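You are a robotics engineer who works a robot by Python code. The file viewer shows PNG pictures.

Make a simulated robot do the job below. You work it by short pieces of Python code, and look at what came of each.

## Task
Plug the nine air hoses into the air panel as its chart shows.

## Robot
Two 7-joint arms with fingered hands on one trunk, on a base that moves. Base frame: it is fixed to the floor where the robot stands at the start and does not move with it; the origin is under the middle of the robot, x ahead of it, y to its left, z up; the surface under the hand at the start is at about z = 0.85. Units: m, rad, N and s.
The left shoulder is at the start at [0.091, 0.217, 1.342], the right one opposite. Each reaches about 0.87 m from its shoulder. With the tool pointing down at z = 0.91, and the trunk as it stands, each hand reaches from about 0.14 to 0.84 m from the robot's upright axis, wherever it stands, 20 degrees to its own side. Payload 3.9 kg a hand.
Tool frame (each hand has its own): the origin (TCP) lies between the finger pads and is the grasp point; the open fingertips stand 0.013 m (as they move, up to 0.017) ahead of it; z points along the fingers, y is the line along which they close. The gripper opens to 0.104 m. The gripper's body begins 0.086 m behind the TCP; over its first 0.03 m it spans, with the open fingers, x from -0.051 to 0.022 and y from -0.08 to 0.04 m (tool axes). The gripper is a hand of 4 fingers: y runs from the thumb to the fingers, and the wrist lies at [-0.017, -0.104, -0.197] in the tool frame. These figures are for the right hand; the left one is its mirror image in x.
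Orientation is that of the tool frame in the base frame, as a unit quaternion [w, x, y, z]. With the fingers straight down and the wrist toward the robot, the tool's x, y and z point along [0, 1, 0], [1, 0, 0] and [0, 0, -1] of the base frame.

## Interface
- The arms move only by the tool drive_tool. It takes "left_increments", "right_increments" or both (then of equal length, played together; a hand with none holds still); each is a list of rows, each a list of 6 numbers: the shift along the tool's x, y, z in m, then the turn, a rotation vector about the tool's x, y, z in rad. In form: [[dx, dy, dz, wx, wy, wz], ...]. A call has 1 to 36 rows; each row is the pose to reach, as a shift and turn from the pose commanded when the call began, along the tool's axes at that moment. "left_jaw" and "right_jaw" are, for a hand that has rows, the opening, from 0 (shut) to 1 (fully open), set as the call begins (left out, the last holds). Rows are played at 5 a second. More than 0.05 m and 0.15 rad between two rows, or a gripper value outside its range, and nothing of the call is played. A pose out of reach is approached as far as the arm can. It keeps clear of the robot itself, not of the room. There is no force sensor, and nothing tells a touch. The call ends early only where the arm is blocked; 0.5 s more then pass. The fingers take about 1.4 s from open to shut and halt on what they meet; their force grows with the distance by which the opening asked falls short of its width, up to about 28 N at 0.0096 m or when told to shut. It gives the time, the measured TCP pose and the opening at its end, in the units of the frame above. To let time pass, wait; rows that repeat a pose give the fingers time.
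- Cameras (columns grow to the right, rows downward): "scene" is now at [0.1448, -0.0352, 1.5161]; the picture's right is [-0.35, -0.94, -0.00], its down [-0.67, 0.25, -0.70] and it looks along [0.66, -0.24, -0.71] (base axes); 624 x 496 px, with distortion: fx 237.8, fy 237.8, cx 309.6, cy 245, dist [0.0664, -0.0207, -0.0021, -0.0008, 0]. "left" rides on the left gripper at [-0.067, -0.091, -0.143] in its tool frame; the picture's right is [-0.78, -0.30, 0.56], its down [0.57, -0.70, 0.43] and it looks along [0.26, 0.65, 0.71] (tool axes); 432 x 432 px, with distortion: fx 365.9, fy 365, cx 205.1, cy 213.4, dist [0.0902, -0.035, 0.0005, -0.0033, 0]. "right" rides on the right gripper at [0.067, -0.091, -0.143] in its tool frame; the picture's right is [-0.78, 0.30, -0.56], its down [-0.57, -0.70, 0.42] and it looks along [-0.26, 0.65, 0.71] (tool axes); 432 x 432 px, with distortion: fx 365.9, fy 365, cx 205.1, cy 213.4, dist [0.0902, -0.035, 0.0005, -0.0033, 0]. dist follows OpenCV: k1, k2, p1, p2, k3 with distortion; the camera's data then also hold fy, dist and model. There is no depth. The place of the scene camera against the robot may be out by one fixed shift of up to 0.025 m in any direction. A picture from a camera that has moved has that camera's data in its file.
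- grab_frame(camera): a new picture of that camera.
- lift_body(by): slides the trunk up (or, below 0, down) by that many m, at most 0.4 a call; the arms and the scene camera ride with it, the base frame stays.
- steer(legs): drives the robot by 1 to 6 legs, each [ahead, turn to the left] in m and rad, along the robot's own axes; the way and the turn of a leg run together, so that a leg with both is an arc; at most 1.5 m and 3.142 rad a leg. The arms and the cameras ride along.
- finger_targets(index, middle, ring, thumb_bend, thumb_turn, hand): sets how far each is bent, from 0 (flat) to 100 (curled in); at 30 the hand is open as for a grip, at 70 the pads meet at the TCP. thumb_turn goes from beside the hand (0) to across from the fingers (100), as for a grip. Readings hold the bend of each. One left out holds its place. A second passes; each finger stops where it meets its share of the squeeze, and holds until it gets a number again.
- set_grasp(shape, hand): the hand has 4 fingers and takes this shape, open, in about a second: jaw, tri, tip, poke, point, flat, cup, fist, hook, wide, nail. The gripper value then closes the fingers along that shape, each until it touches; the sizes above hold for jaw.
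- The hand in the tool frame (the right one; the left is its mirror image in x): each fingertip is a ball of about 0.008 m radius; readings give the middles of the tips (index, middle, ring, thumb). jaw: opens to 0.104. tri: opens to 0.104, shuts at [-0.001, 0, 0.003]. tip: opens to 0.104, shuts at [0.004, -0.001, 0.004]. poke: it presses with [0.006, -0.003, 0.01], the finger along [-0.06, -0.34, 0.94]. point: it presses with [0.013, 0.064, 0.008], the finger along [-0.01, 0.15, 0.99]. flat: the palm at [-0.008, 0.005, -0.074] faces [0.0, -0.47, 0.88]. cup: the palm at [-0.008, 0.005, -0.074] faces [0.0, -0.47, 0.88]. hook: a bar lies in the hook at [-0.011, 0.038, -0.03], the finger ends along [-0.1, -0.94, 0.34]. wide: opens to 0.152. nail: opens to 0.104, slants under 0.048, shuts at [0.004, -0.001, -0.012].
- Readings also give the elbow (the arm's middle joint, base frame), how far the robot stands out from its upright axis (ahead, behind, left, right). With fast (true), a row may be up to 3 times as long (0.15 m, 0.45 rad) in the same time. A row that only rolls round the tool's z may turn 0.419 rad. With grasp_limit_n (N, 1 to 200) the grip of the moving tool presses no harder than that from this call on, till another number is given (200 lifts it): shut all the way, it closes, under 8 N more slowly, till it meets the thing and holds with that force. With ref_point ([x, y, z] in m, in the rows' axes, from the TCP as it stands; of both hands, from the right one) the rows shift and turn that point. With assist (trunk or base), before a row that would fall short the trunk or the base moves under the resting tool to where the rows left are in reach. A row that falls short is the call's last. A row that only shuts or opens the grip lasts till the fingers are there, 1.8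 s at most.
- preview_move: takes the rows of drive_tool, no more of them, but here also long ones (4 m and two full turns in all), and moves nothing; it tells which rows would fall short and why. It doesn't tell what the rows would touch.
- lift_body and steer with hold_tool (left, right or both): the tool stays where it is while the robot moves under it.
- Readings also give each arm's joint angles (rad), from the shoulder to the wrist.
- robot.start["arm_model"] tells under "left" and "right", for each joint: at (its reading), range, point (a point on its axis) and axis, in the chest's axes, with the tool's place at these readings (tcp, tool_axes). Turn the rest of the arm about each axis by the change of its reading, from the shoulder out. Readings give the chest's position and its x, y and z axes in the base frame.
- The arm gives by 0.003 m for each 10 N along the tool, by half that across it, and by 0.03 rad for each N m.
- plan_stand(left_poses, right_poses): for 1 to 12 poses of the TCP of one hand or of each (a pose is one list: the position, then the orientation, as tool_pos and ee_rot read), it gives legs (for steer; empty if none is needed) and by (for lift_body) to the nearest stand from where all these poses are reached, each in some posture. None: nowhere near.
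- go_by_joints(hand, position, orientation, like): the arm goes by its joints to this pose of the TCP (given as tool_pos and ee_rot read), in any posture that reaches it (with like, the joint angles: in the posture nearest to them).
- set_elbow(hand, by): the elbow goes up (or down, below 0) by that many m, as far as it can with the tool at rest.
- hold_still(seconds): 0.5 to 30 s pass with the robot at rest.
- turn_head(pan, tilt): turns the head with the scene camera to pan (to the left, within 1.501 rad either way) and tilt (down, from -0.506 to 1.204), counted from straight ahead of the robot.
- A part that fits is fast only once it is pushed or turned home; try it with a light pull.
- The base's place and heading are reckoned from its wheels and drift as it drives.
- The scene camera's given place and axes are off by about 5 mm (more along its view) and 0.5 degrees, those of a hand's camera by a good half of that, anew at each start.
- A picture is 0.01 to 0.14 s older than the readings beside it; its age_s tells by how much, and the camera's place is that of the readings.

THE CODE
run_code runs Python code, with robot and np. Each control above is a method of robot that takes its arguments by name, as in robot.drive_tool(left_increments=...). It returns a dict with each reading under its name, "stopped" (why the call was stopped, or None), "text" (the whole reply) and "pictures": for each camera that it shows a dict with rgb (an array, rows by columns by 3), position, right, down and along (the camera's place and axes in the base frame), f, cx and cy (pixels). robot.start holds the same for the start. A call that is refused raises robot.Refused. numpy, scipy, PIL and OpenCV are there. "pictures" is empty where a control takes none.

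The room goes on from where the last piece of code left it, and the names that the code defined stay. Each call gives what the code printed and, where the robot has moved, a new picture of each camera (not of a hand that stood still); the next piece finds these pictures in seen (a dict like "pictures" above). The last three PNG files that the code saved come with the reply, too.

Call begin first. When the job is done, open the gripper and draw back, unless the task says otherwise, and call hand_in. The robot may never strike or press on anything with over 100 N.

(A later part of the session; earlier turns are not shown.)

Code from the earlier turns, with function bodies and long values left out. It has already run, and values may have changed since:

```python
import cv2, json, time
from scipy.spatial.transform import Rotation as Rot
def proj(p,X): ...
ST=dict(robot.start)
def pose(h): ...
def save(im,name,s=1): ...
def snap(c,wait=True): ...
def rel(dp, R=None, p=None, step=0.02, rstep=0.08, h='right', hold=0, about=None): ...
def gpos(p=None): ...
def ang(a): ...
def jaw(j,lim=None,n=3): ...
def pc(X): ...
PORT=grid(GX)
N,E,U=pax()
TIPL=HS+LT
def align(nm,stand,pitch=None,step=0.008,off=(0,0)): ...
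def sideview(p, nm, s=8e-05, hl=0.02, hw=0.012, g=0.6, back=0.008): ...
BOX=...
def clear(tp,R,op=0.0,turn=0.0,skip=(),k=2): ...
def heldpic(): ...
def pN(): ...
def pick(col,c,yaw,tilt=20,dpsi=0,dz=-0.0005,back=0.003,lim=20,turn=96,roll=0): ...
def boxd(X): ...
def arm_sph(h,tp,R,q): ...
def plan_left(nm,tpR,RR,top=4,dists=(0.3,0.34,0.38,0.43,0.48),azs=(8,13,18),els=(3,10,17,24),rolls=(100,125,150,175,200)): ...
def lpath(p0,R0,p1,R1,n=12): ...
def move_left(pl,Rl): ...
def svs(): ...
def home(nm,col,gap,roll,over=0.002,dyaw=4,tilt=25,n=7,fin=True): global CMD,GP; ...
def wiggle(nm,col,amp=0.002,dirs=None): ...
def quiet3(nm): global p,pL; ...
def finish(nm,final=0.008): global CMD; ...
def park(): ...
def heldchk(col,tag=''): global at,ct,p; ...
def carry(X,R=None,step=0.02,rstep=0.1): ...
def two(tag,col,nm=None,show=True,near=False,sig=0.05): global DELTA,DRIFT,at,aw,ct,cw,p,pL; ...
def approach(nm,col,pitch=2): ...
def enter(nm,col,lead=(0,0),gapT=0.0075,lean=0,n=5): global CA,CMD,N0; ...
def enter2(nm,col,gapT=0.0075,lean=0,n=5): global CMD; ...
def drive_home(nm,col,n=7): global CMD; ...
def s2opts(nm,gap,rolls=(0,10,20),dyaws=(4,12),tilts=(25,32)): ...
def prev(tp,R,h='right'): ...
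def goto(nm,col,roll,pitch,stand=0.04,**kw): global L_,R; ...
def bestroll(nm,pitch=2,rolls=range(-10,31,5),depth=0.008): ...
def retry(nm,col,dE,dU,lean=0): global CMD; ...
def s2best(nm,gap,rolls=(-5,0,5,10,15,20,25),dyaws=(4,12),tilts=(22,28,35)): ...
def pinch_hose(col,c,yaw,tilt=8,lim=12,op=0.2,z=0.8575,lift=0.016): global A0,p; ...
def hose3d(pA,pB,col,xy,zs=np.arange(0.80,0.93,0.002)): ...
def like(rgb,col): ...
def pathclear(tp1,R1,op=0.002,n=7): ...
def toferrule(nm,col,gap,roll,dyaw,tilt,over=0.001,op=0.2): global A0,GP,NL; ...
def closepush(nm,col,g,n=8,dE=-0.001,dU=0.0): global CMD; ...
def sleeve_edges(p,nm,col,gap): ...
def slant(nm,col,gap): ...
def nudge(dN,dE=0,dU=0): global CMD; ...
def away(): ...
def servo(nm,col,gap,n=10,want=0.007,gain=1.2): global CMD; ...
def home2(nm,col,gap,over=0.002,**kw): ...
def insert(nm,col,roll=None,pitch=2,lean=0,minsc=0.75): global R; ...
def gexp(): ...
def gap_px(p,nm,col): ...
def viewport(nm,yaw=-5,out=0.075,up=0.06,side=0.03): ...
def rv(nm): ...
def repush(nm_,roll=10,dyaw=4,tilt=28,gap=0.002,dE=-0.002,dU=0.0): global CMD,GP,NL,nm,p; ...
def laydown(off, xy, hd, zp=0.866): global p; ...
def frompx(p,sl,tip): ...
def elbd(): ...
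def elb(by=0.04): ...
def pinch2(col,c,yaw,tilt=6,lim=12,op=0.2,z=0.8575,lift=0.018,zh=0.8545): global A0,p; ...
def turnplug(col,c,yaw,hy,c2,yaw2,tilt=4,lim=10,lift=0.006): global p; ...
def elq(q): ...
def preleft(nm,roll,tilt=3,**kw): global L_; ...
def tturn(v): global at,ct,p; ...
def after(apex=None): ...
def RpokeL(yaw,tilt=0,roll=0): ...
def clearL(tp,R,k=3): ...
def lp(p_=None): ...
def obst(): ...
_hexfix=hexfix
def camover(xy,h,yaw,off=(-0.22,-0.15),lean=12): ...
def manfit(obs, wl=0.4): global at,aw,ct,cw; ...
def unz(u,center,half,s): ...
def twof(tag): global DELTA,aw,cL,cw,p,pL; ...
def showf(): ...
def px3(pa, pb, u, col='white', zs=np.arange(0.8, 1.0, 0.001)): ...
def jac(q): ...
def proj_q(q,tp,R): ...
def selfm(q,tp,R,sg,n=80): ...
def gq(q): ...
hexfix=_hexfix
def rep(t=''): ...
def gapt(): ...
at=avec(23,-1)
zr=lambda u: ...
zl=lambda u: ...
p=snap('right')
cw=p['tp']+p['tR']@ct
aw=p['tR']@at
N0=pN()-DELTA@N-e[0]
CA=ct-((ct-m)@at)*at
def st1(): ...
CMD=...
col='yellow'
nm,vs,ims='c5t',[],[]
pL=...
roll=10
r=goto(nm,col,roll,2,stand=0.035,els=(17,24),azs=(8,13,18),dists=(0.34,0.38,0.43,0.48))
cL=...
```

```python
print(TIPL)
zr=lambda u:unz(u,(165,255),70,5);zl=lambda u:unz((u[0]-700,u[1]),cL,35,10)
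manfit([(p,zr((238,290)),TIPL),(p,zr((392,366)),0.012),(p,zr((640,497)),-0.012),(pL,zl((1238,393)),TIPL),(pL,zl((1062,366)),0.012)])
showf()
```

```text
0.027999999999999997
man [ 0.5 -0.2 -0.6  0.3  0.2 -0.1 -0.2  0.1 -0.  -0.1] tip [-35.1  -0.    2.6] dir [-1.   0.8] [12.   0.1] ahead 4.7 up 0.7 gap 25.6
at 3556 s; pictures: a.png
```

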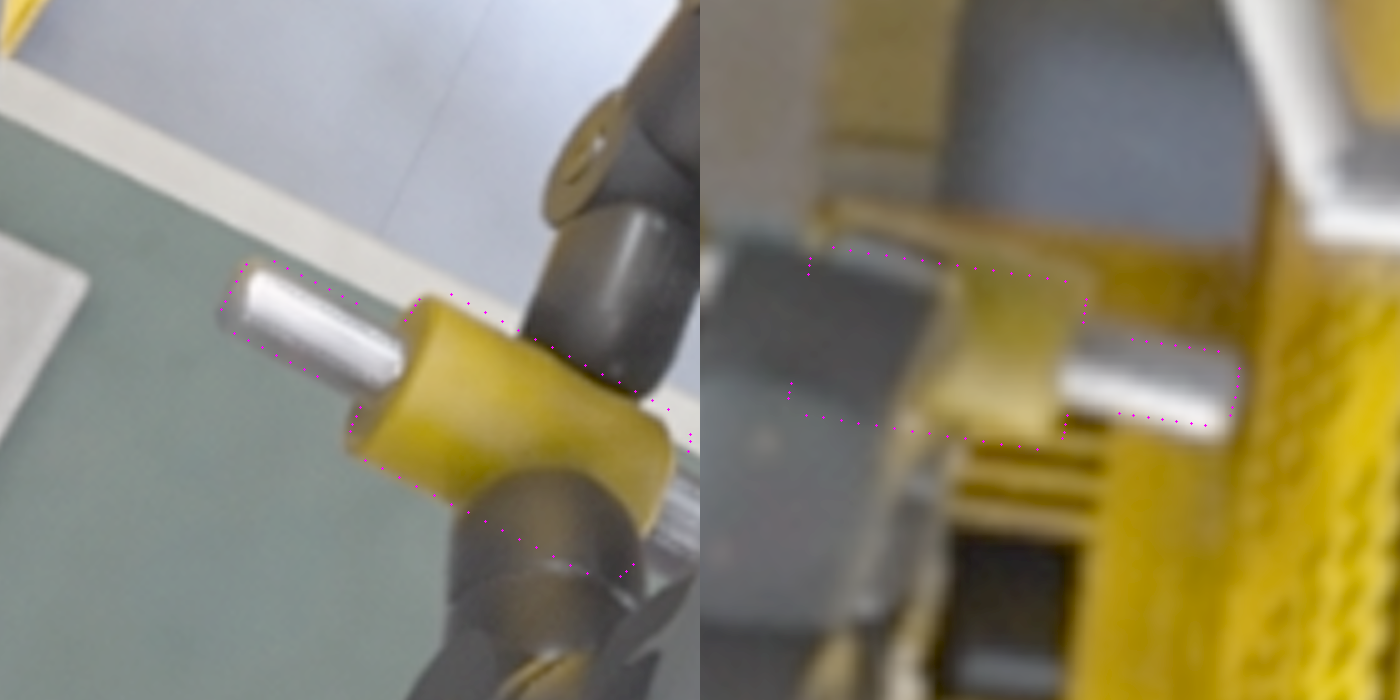

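```python
manfit([(p,zr((236,289)),TIPL),(p,zr((389,372)),0.012),(p,zr((635,506)),-0.012),(pL,zl((1236,397)),TIPL),(pL,zl((1062,363)),0.012)])
print(align(nm,0.013,2,0.006))
twof('near');svs();save(vs[-1],'b.png')
```

```text
man [ 0.3  0.  -0.6 -0.   0.3  0.  -0.1  0.1  0.  -0.1] tip [-35.1  -0.3   3. ] dir [-1.6  2.7] [10.   0.4] ahead 4.7 up -0.0 gap 25.6
{'stopped': None, 'text': "t: 3557.5\nleft_tool_pos: [0.67, -0.4204, 1.1258]\nleft_ee_rot: [0.118, 0.336, -0.529, 0.77]\nleft_gripper_width: 0.0\nleft_shape: fist\nleft_bend: [99.0, 100.0, 100.0, 85.0, 84.0]\nleft_fingertips: [[-0.0079, -0.0045, -0.0551], [0.0112, -0.007, -0.055], [0.0299, -0.0099, -0.0612], [-0.0208, 0.0158, -0.0185]]\nleft_joint angles: [0.998, -0.257, -0.895, 0.414, -0.829, 0.545, -1.052]\nleft_elbow: [0.4414, 0.069, 1.2492]\nright_tool_pos: [0.6783, -0.581, 1.0043]\nright_ee_rot: [-0.067, 0.989, -0.074, 0.11]\nright_gripper_width: 0.0098\nright_shape: fingers\nright_bend: [74.0, 100.0, 100.0, 50.0, 98.0]\nright_fingertips: [[0.008, 0.0096, -0.0111], [-0.0108, -0.0018, -0.0584], [-0.0294, -0.0041, -0.0641], [0.0057, -0.0159, -0.0121]]\nright_joint angles: [0.593, 0.822, -0.578, 1.1, 0.48, -1.302, 1.857]\nright_elbow: [0.2951, -0.4058, 1.2462]\nright joints allow a turn about the tool's z of: [0.524, -1.222]\ntrunk travel left (down, up): [-0.851, 0.089]\nrobot x, y, heading: [0.1379, 0.0438, -0.206]\nstands out: [0.701, 0.235, 0.303, 0.558]\nchest position: [0.1376, 0.0421, 1.3979]\nchest axes: [[0.979, -0.204, -0.0005], [0.204, 0.979, -0.0001], [0.0005, 0.0, 1.0]]\nhead pan, tilt: [-0.449, 0.901]", 't': 3557.5, 'left_tool_pos': [0.67, -0.4204, 1.1258], 'left_ee_rot': [0.118, 0.336, -0.529, 0.77], 'left_gripper_width': 0.0, 'left_shape': 'fist', 'left_bend': [99.0, 100.0, 100.0, 85.0, 84.0], 'left_fingertips':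 [[-0.0079, -0.0045, -0.0551], [0.0112, -0.007, -0.055], [0.0299, -0.0099, -0.0612], [-0.0208, 0.0158, -0.0185]], 'left_joint angles': [0.998, -0.257, -0.895, 0.414, -0.829, 0.545, -1.052], 'left_elbow': [0.4414, 0.069, 1.2492], 'right_tool_pos': [0.6783, -0.581, 1.0043], 'right_ee_rot': [-0.067, 0.989, -0.074, 0.11], 'right_gripper_width': 0.0098, 'right_shape': 'fingers', 'right_bend': [74.0, 100.0, 100.0, 50.0, 98.0], 'right_fingertips': [[0.008, 0.0096, -0.0111], [-0.0108, -0.0018, -0.0584], [-0.0294, -0.0041, -0.0641], [0.0057, -0.0159, -0.0121]], 'right_joint angles': [0.593, 0.822, -0.578, 1.1, 0.48, -1.302, 1.857], 'right_elbow': [0.2951, -0.4058, 1.2462], "right joints allow a turn about the tool's z of": [0.524, -1.222], 'trunk travel left (down, up)': [-0.851, 0.089], 'robot x, y, heading': [0.1379, 0.0438, -0.206], 'stands out': [0.701, 0.235, 0.303, 0.558], 'chest position': [0.1376, 0.0421, 1.3979], 'chest axes': [[0.979, -0.204, -0.0005], [0.204, 0.979, -0.0001], [0.0005, 0.0, 1.0]], 'head pan, tilt': [-0.449, 0.901], 'pictures': {}}
near 1.4 None tip [-13.1   0.    0.7] dir [-0.4  2.1] [-0.2 -1.3  0.6] [ 0.008   0.0096 -0.0111  0.0057 -0.0159 -0.0121]
at 3558 s; pictures: scene, right, a.png, b.png
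```

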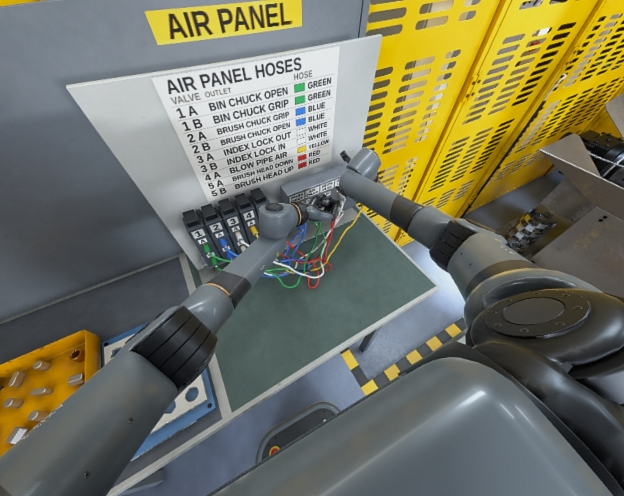

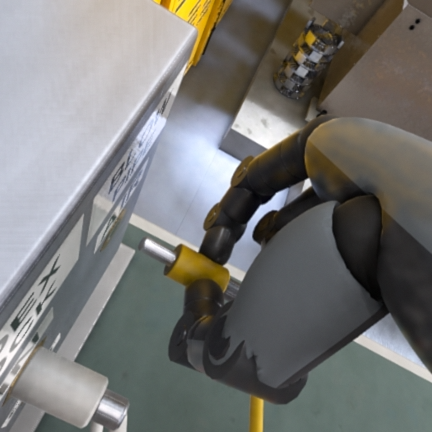

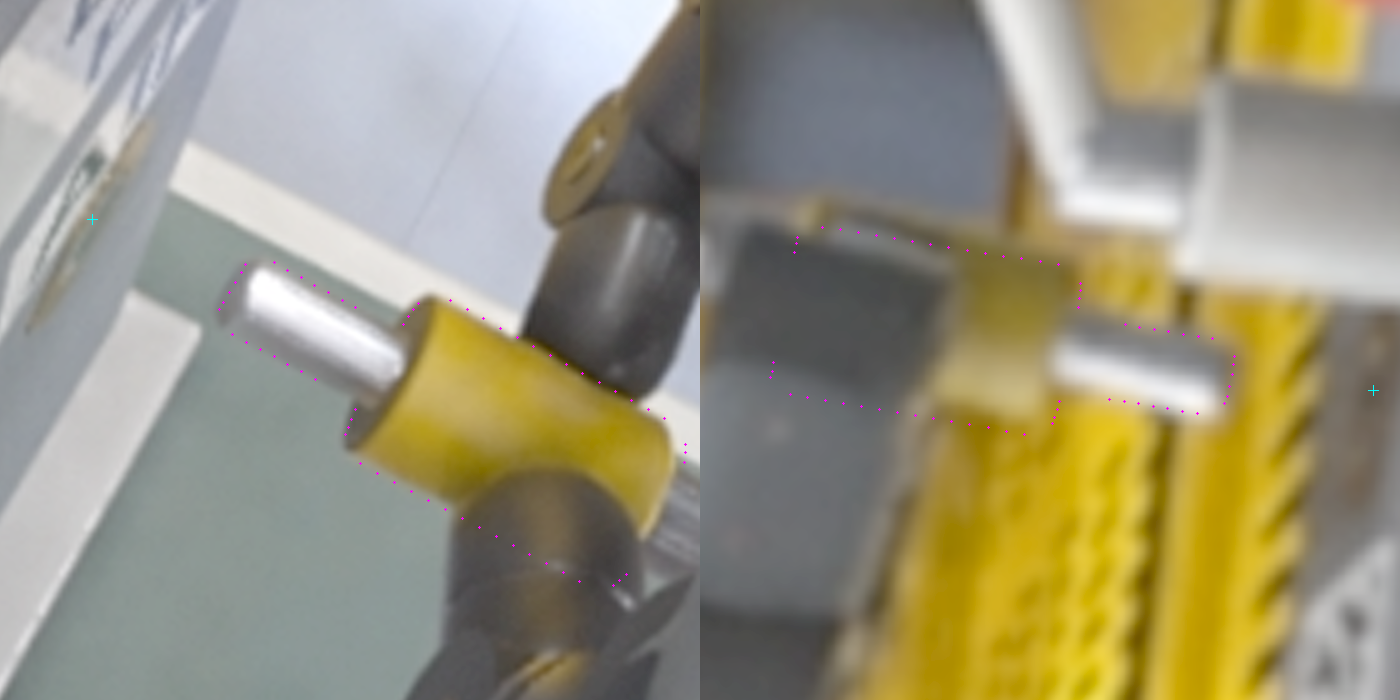

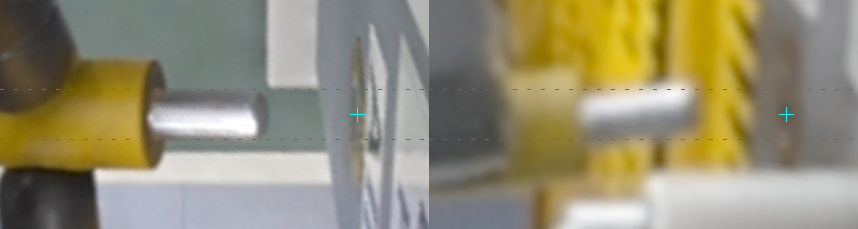

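```python
c=proj(pL,PORT[nm]-N*0.006);s=12;half=32
u0=np.round(c).astype(int)-half
M=np.array([[s,0,-(u0[0]-.5)*s-.5],[0,s,-(u0[1]-.5)*s-.5]],float)
acc=np.mean([snap('left',False)['rgb'].astype(float) for _ in range(6)],0)
im=cv2.warpAffine(acc.astype(np.float32),M,(2*half*s,2*half*s),flags=cv2.INTER_CUBIC)
lab=cv2.cvtColor(np.clip(im,0,255).astype(np.uint8),cv2.COLOR_RGB2HSV).astype(float);lab[...,1]=np.clip(lab[...,1]*3,0,255);lab[...,2]=np.clip((lab[...,2]-40)*1.6,0,255)
im=cv2.cvtColor(lab.astype(np.uint8),cv2.COLOR_HSV2RGB);im2=im.copy()
for n_ in('c5t','c4t'):
    for t in np.arange(0,6.28,0.3):
        for X in [PORT[n_]+0.0095*(E*np.cos(t)+U*np.sin(t))]+([PORT[n_]-N*0.024+0.0075*(E*np.cos(t)+U*np.sin(t))] if n_=='c4t' else []):
            u=M@np.r_[proj(pL,X),1];cv2.circle(im2,(int(u[0]),int(u[1])),1,(255,0,255),-1)
save(np.hstack([im,im2]),'a.png')
```

```text
at 3558 s; pictures: a.png
```

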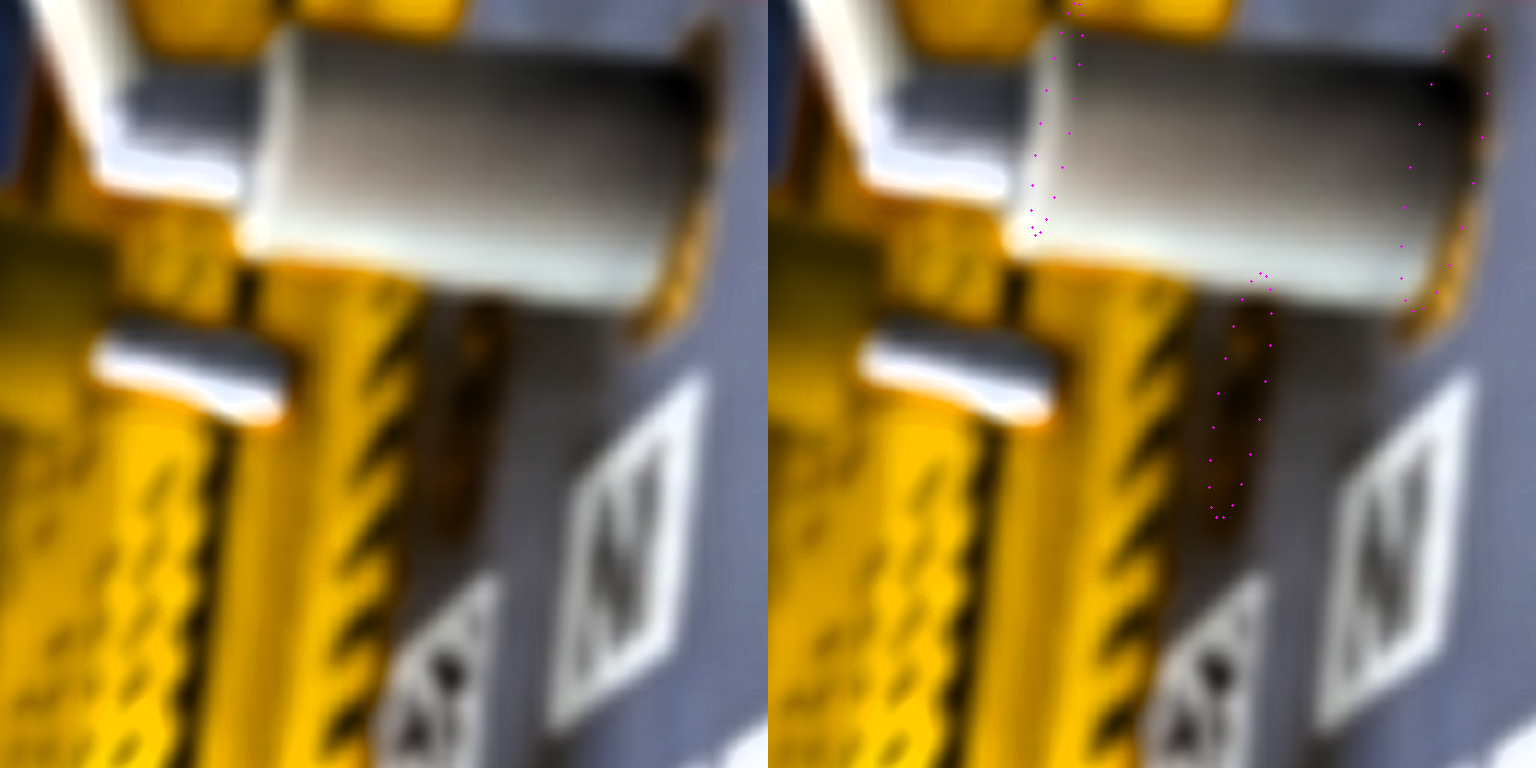

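```python
LOFF=-0.0015
def hexfix(p,nm):
    if p['cam']=='left':
        v=PORT[nm]-p['position'];w=np.cross(N,v);w/=np.linalg.norm(w)
        q={a:b for a,b in p.items()};q['position']=p['position']-LOFF*w;return q,LOFF*1e3
    return _hexfix(p,nm)
cL0=cL.copy();pL0=pL
zl=lambda u:unz((u[0]-700,u[1]),cL0,35,10)
pL,_=hexfix(pL0,nm)
print(proj(pL,PORT[nm])-proj(pL0,PORT[nm]))
manfit([(p,zr((236,289)),TIPL),(p,zr((389,372)),0.012),(p,zr((635,506)),-0.012),(pL,zl((1229,381)),TIPL),(pL,zl((1056,346)),0.012)])
showf();svs();save(vs[-1],'b.png')
print(clear(p['tp']+N*0.021,p['tR'],0,0.008,k=6))
```

```text
[-0.2836  1.6152]
man [ 0.2  0.  -0.5 -0.   0.6  0.1 -0.3  0.3 -0.3 -0.4] tip [-13.2   0.8  -1.3] dir [-0.4  2.3] [9.9 0.3] ahead 4.5 up -1.8 gap 25.6
[(11.8, 'thIP', 'c4t'), (15.1, 'thIP', 'outlets'), (15.3, 'thumb', 'outlets'), (15.8, 'index', 'outlets'), (16.0, 'ixDIP', 'outlets'), (18.6, 'thPP', 'outlets')]
at 3558 s; pictures: a.png, b.png
```

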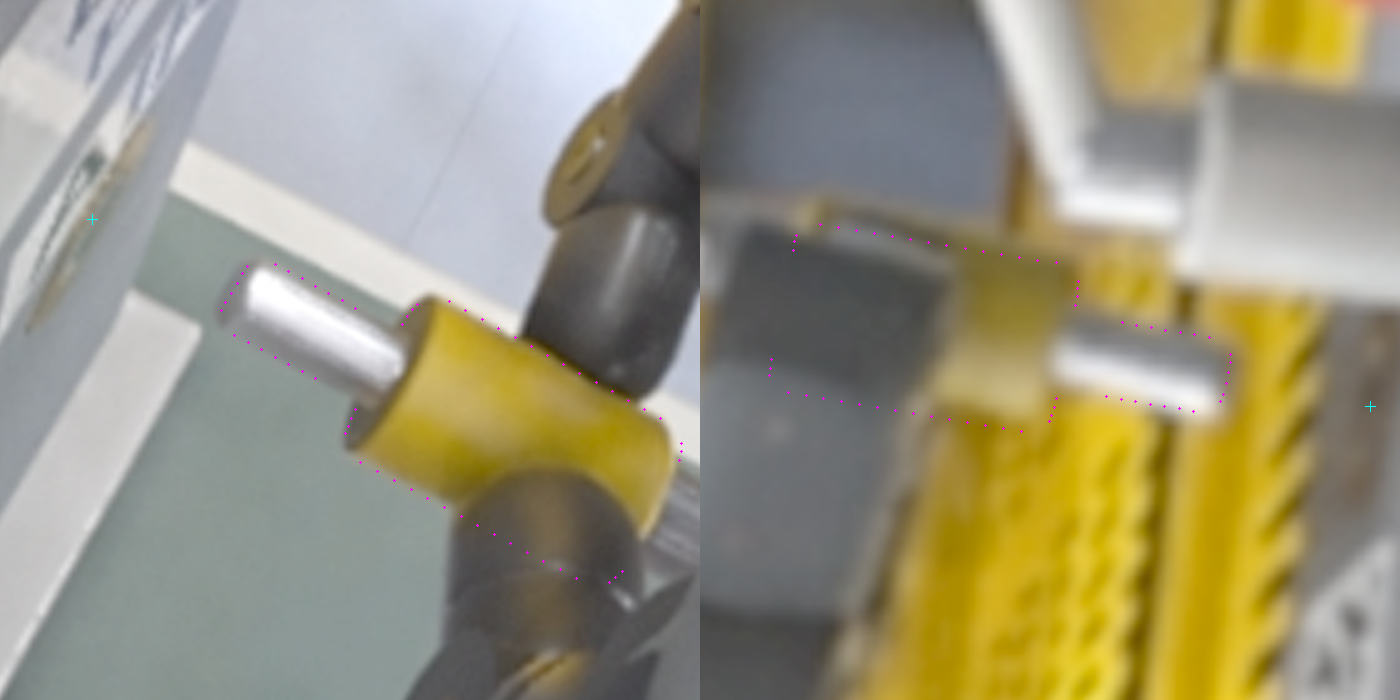

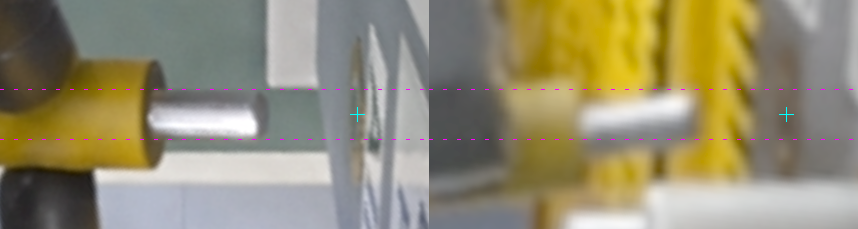

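```python
ROFF=0.0014
def hexfix(p,nm):
    o=LOFF if p['cam']=='left' else ROFF
    v=PORT[nm]-p['position'];w=np.cross(N,v);w/=np.linalg.norm(w)
    q={a:b for a,b in p.items()};q['position']=p['position']-o*w
    if 'tp' in q:q['tp']=p['tp']-o*w
    return q,o*1e3
_=align(nm,0.0045,1,0.005,off=(-0.0002,-0.0004))
twof('mouth');svs();save(vs[-1],'b.png')
```

```text
mouth 1.4 -1.5 tip [-4.2  0.9 -1.3] dir [0.3 0.8] [-0.2 -1.3  0.6] [ 0.008   0.0096 -0.0111  0.0057 -0.0159 -0.0121]
at 3559 s; pictures: scene, right, a.png, b.png
```

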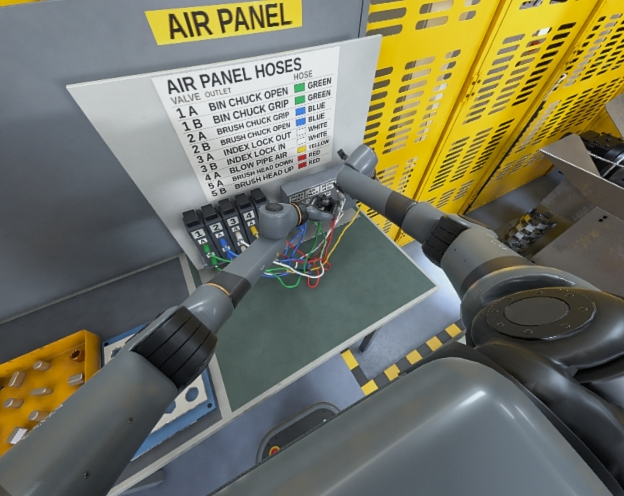

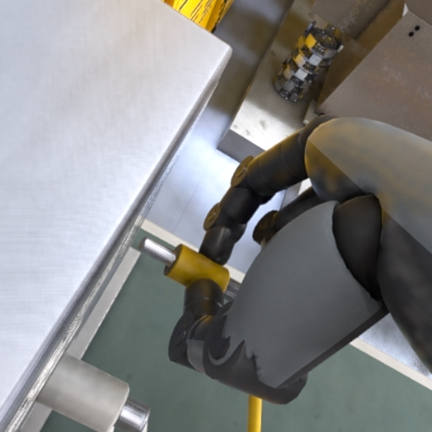

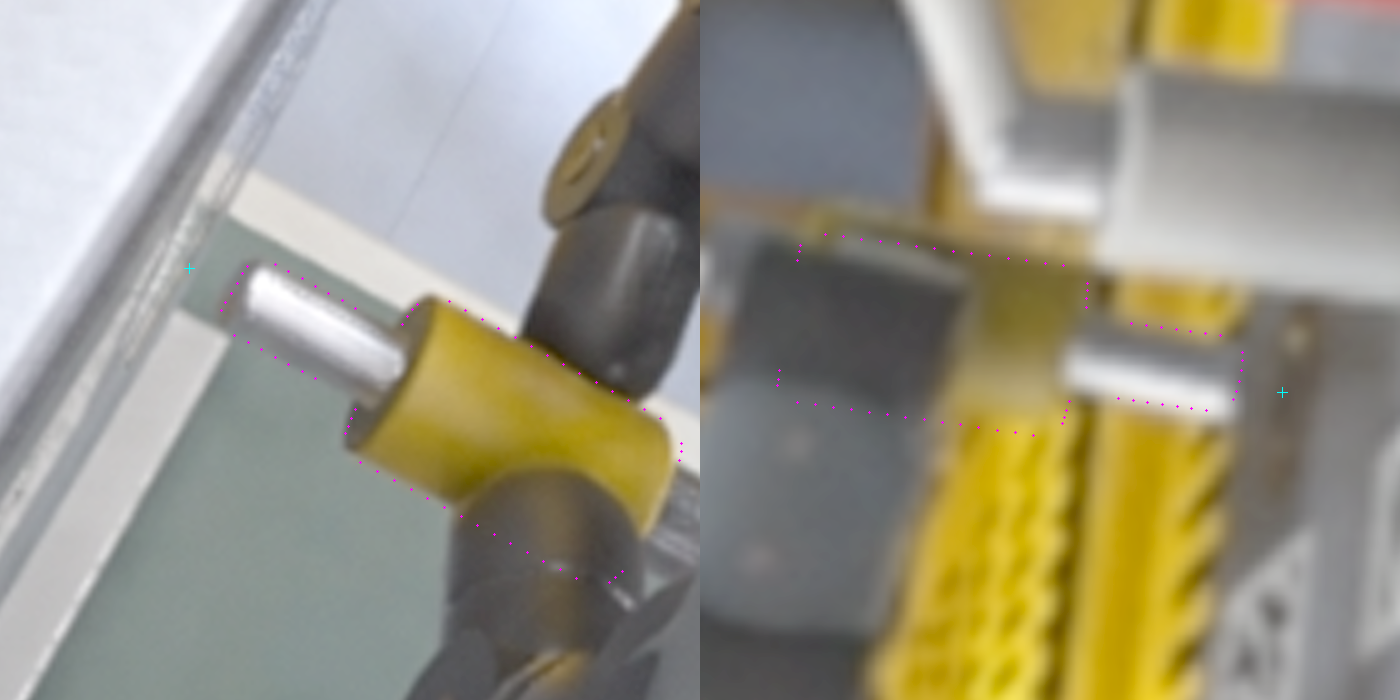

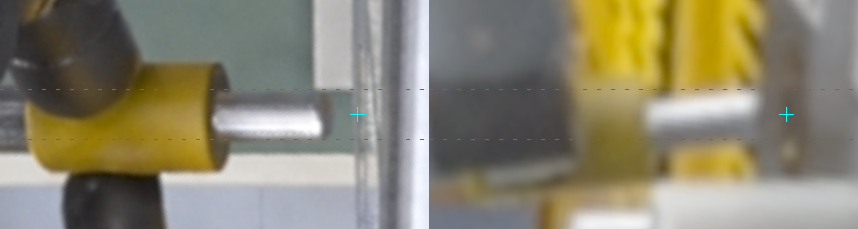

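```python
k0=len(vs)
g=enter(nm,col,(0,0),n=3)
print(g);save(np.vstack(vs[k0:]),'a.png')
```

```text
in: gap 13.6 depth 2.3 over 0.7 lat [ 0.5 -0.8] [(12.7, 'thIP', 'c4t')]
  in: gap 12.6 depth 3.8 over 3.2 lat [0.1 0.2] [(12.6, 'thIP', 'c4t')]
  in: gap 12.2 depth 4.4 over 4.3 lat [1.  0.1] [(13.3, 'thIP', 'c4t')]
  in: gap 12.0 depth 4.8 over 4.6 lat [ 0.7 -0.1] [(12.9, 'thIP', 'c4t')]
12.0
at 3565 s; pictures: scene, right, a.png
```

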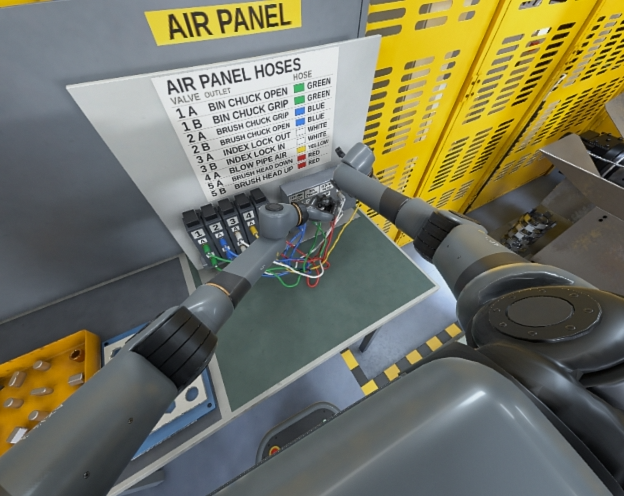

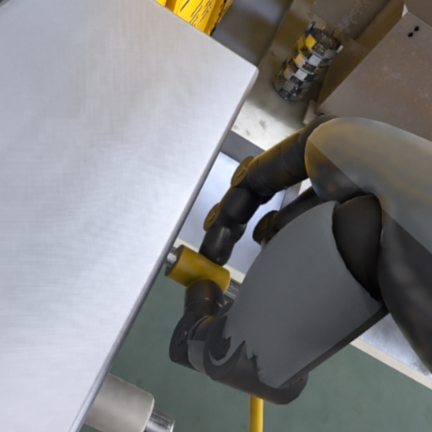

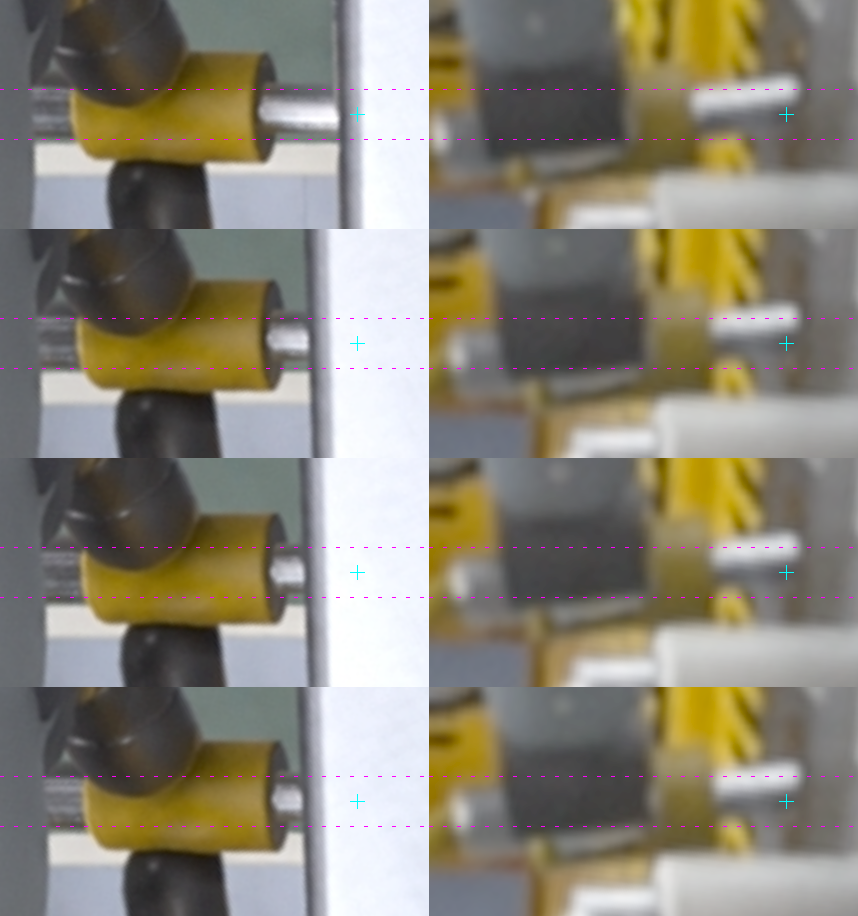

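```python
def quiet3(nm):
    global p,pL
    p=snap('right');pL=hexfix(snap('left',False),nm)[0];svs()
print({k:v for k,v in BOX.items()})
print([c for c in clear(p['tp'],p['tR'],0,0.008,k=200) if 'cam' in c[1]][:4])
k0=len(vs)
R=Rot.from_rotvec(E*np.radians(-3)).as_matrix()@p['tR']
print(ang(R@at),ang(p['tR']@at))
_=rel(-N*0.002+U*0.002,R,p,step=0.002,rstep=0.03,about=CA);CMD-=0.002;quiet3(nm)
print(gap_px(p,nm,col),'depth %.1f over %.1f'%((pN()-N0)*1e3,(CMD-pN())*1e3),np.round((pc(gpos(p))-pc(PORT[nm]))*1e3,1))
save(np.vstack(vs[k0:]),'a.png')
```

```text
{'valves': ([0, -0.024, 0.92], [0.056, 0.224, 1.1]), 'rail': ([-0.004, -0.042, 0.902], [0.056, 0.242, 0.923]), 'caps': ([0.012, -0.016, 1.1], [0.05, 0.216, 1.118]), 'outlets': ([0, 0.283, 0.922], [0.056, 0.58, 1.1]), 'plate': ([0.056, -0.068, 0.85], [0.07, 0.625, 1.43])}
[(30.8, 'cam', 'plate'), (71.5, 'cam', 'outlets'), (144.8, 'cam', 'c4t'), (148.8, 'cam', 'c3t')]
[-7.8 -2.5] [-7.8  0.5]
17.0 depth 5.4 over 2.0 [-26.4  -1.6   4.4]
at 3566 s; pictures: scene, a.png
```

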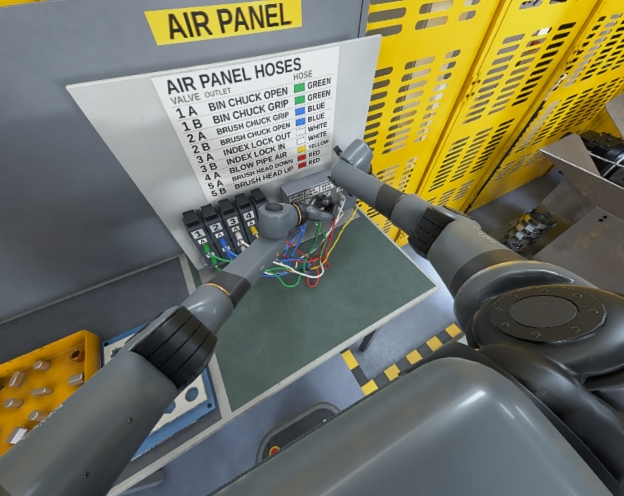

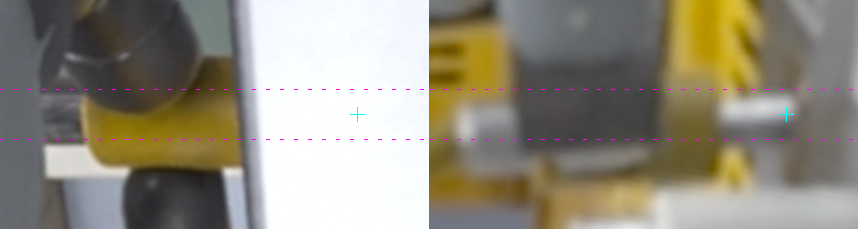

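```python
def nud(dN,dE=0,dU=0):
    global CMD
    rel(N*dN+E*dE+U*dU,None,p,step=0.0025);CMD+=dN;quiet3(nm)
    print('depth %.1f over %.1f'%((pN()-N0)*1e3,(CMD-pN())*1e3),np.round((pc(gpos(p))-pc(PORT[nm]))*1e3,1),p['tips'][[0,3],1],[c for c in clear(p['tp'],p['tR'],0,0.008,k=200) if 'cam' in c[1]][:1])
k0=len(vs)
nud(0.003,0,0.001)
if CMD-pN()<0.004: nud(0.002,0,0)
save(np.vstack(vs[k0:]),'a.png')
```

```text
depth 8.6 over 1.9 [-23.2  -2.4   4.4] [ 0.0096 -0.0159] [(18.4, 'cam', 'plate')]
depth 8.9 over 3.6 [-22.9  -2.1   4.4] [ 0.0096 -0.0159] [(17.9, 'cam', 'plate')]
at 3569 s; pictures: scene, right, a.png
```

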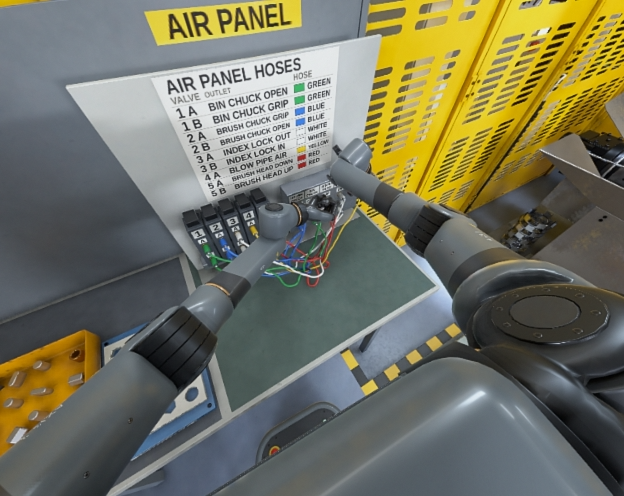

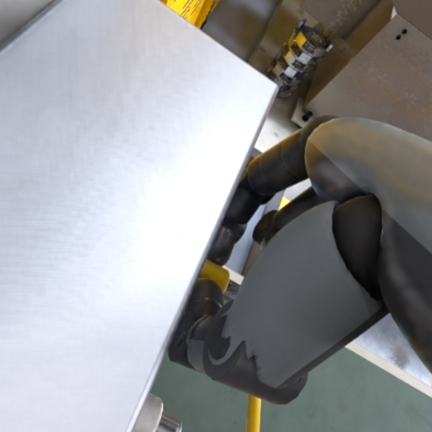

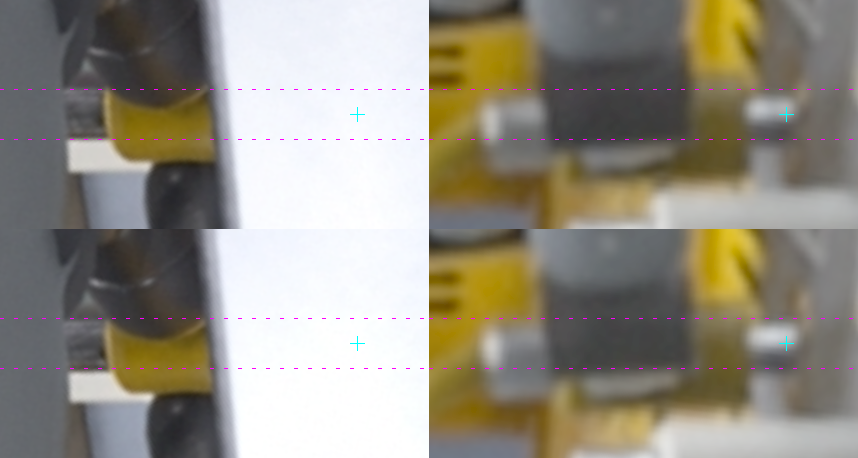

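```python
k0=len(vs)
nud(0.0025,0,0.0003)
save(np.vstack(vs[k0:]),'a.png')
gap=0.016-(pN()-N0)
print(gap,s2best(nm,gap))
```

```text
depth 10.3 over 4.6 [-21.4  -0.7   4.8] [ 0.0096 -0.0159] [(16.2, 'cam', 'plate')]
s2 10 4 28 (11.1, 'thIP', 'c4t') m 0.65 left 0.042
0.005658157649969547 ({'roll': 10, 'dyaw': 4, 'tilt': 28}, 11.1)
at 3570 s; pictures: scene, a.png
```

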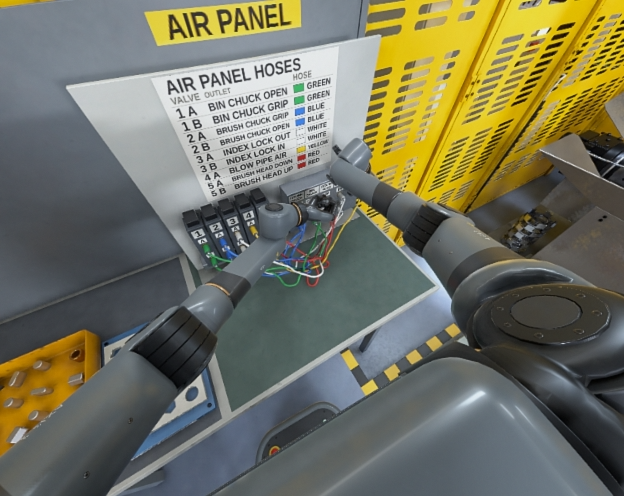

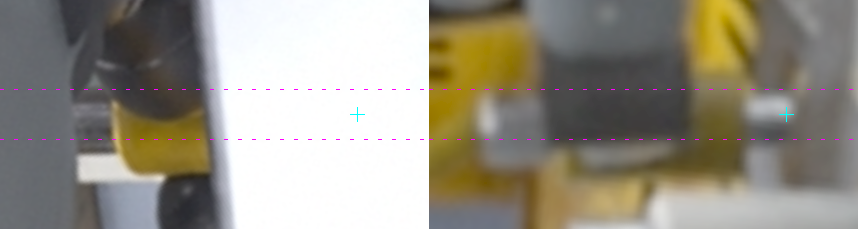

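```python
k0=len(vs);gap=0.007
o_,cl=s2best(nm,gap)
g=toferrule(nm,col,gap,over=max(CMD-pN(),0),**o_)
save(np.vstack(vs[k0:]),'a.png')
```

```text
s2 10 4 28 (11.1, 'thIP', 'c4t') m 0.65 left 0.042
open: gap 5.8 [ 5.9 -2.6] pinch [-42.9  -0.7  -0.7] [(10.9, 'thIP', 'c4t'), (24.7, 'thPP', 'c4t')]
at 3575 s; pictures: scene, right, a.png
```

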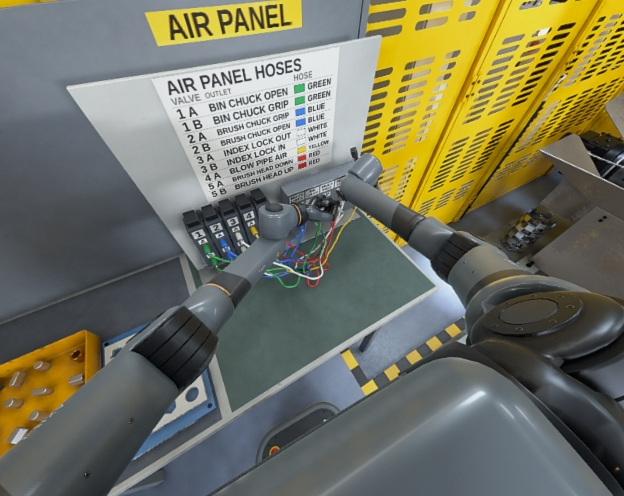

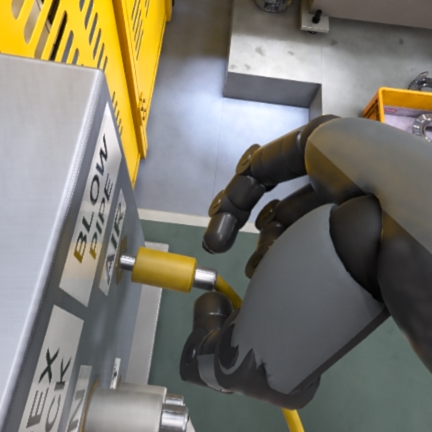

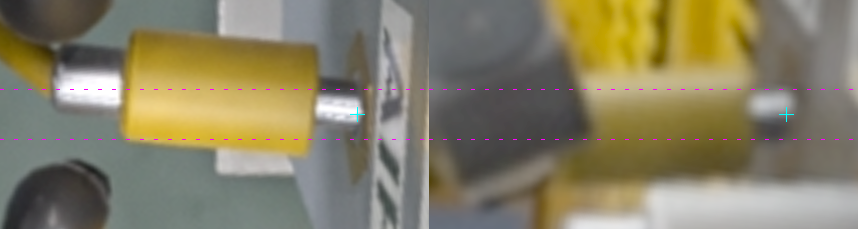

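```python
k0=len(vs)
_=rel(PORT[nm]-N*(0.0062+0.0325)+U*0.0015-E*0.0025-gpos(p),None,p,step=0.003);rep('placed')
jaw(0,5);rep('5N');jaw(0,14,n=2);jaw(0,24,n=2);rep('24N');print(gapt())
CMD=pN()
save(np.vstack(vs[k0:]),'a.png')
```

```text
placed [-37.   -3.    1.8] [ 0.0085  0.0176 -0.0121  0.0002 -0.0201 -0.0127] [0.1371 0.0413 1.3981]
5N [-39.3  -1.6   1.9] [ 0.0078  0.0089 -0.0114  0.0003 -0.0138 -0.0132] [0.1361 0.0409 1.3985]
24N [-39.4  -1.7   2.2] [ 0.0078  0.0089 -0.0114  0.0001 -0.011  -0.0136] [0.1363 0.0406 1.3985]
0.021450874108063754
at 3581 s; pictures: scene, right, a.png
```

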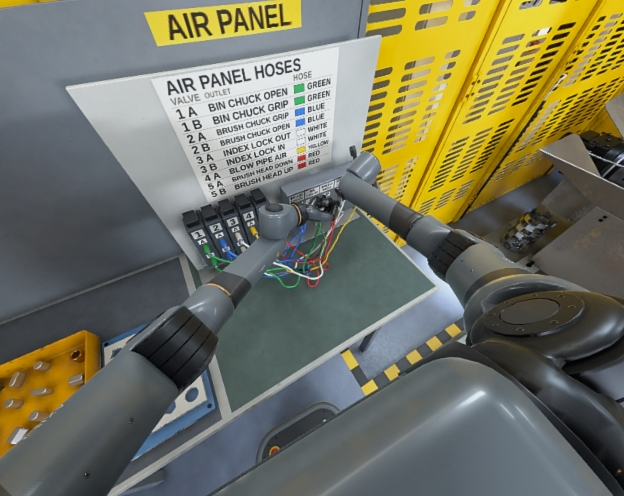

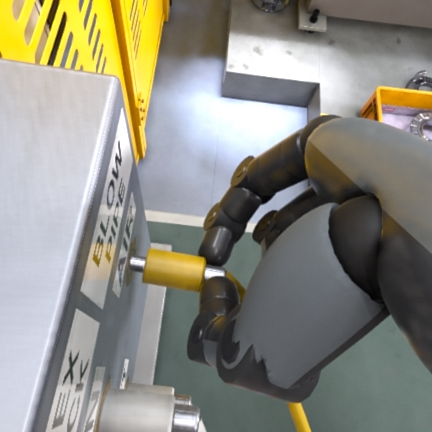

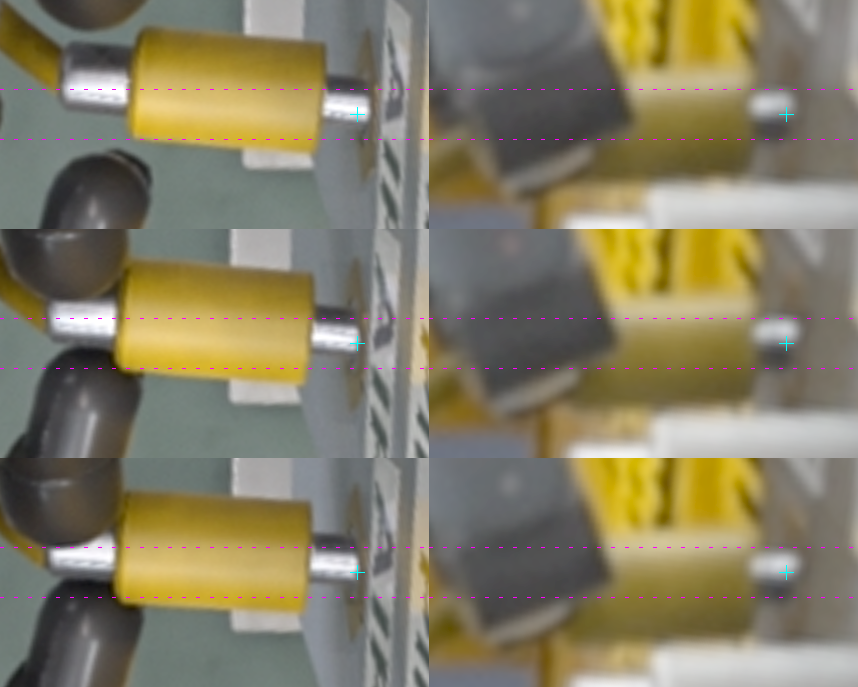

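```python
k0=len(vs)
nudge(0.003,0.001,0)
nudge(0.003,0,0)
save(np.vstack(vs[k0:]),'a.png')
```

```text
gap 6.6 over 2.0 lean [-1.9 15.4] pinch [-38.4  -0.7   1.2] [ 0.0092 -0.011 ]
gap 6.4 over 3.8 lean [-1.3  2.4] pinch [-37.2  -0.5   0.6] [ 0.0092 -0.0112]
at 3583 s; pictures: scene, a.png
```

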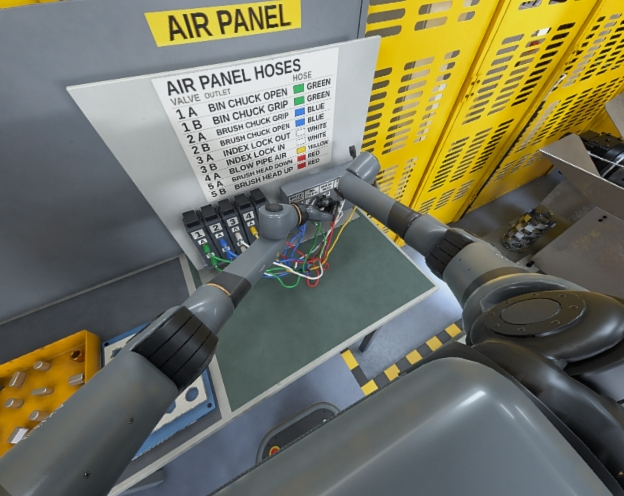

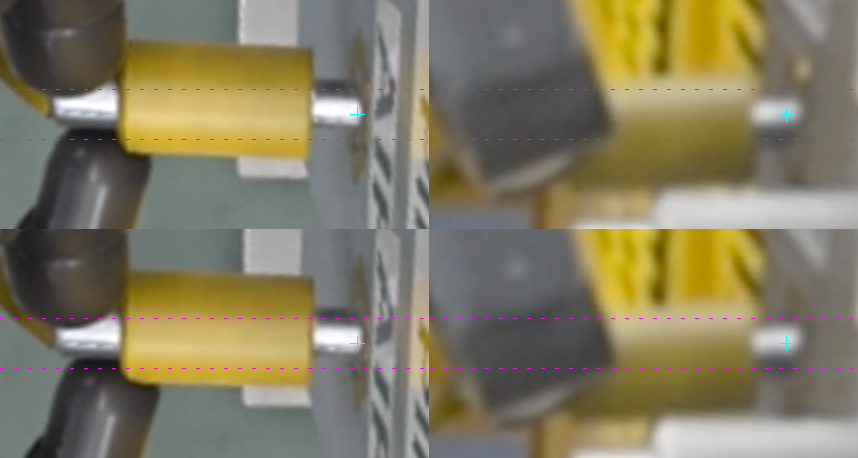

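```python
k0=len(vs)
nudge(0.003,0,0.0015)
if CMD-pN()<0.0056: nudge(0.002,0,0)
save(np.vstack(vs[k0:]),'a.png')
```

```text
gap 5.8 over 5.9 lean [-3.8 16. ] pinch [-36.3   1.    1.4] [ 0.0092 -0.0112]
at 3584 s; pictures: scene, a.png
```

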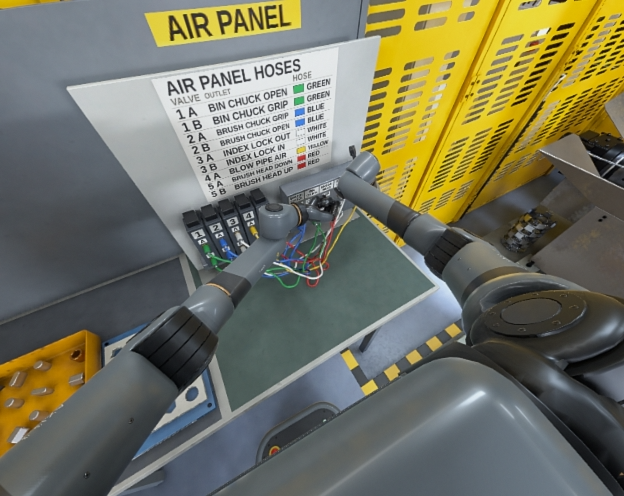

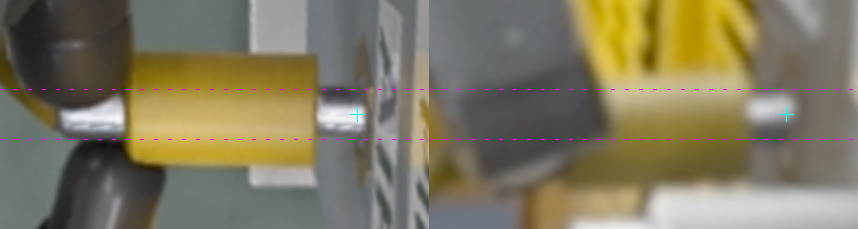

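```python
k0=len(vs)
nudge(0.002,-0.0006,0.0007)
save(np.vstack(vs[k0:]),'a.png')
```

```text
gap 4.0 over 6.1 lean [-5.1 16.4] pinch [-34.4   0.1   2.2] [ 0.0092 -0.01  ]
at 3586 s; pictures: scene, a.png
```

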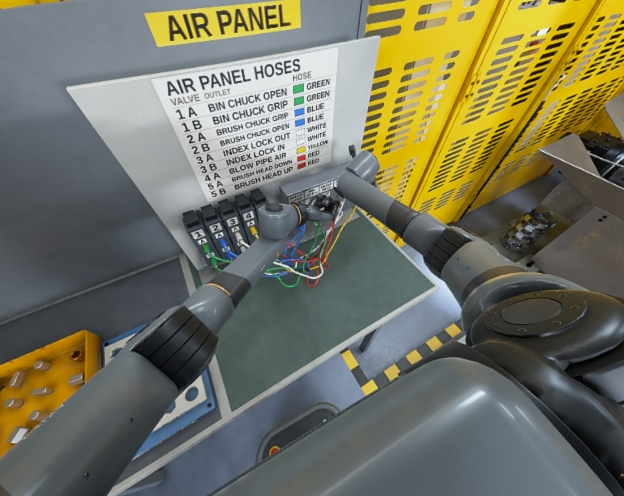

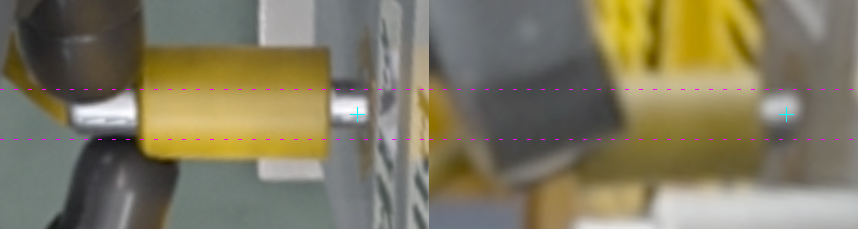

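```python
k0=len(vs)
nudge(0.002,-0.0005,-0.0003)
if CMD-pN()<0.0068 and gapt()>0.018: nudge(0.002,0,0)
save(np.vstack(vs[k0:]),'a.png');print(gapt())
```

```text
gap 4.0 over 7.9 lean [-5.  16.4] pinch [-34.3   0.7   1.9] [ 0.0092 -0.01  ]
0.021756148556212794
at 3587 s; pictures: scene, a.png
```

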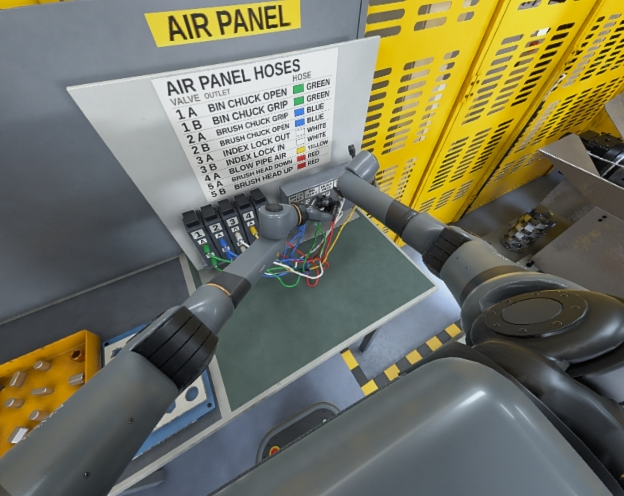

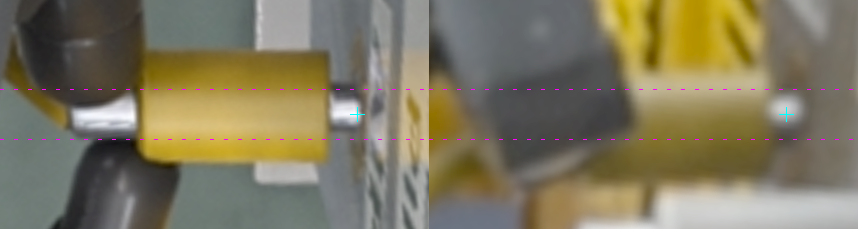

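```python
k0=len(vs)
nudge(0.0,-0.0015,0)
save(np.vstack(vs[k0:]),'a.png');print(gapt())
```

```text
gap 4.0 over 7.9 lean [-5.1 16.4] pinch [-34.3   0.4   1.8] [ 0.0092 -0.01  ]
0.021756148556212794
at 3588 s; pictures: scene, a.png
```

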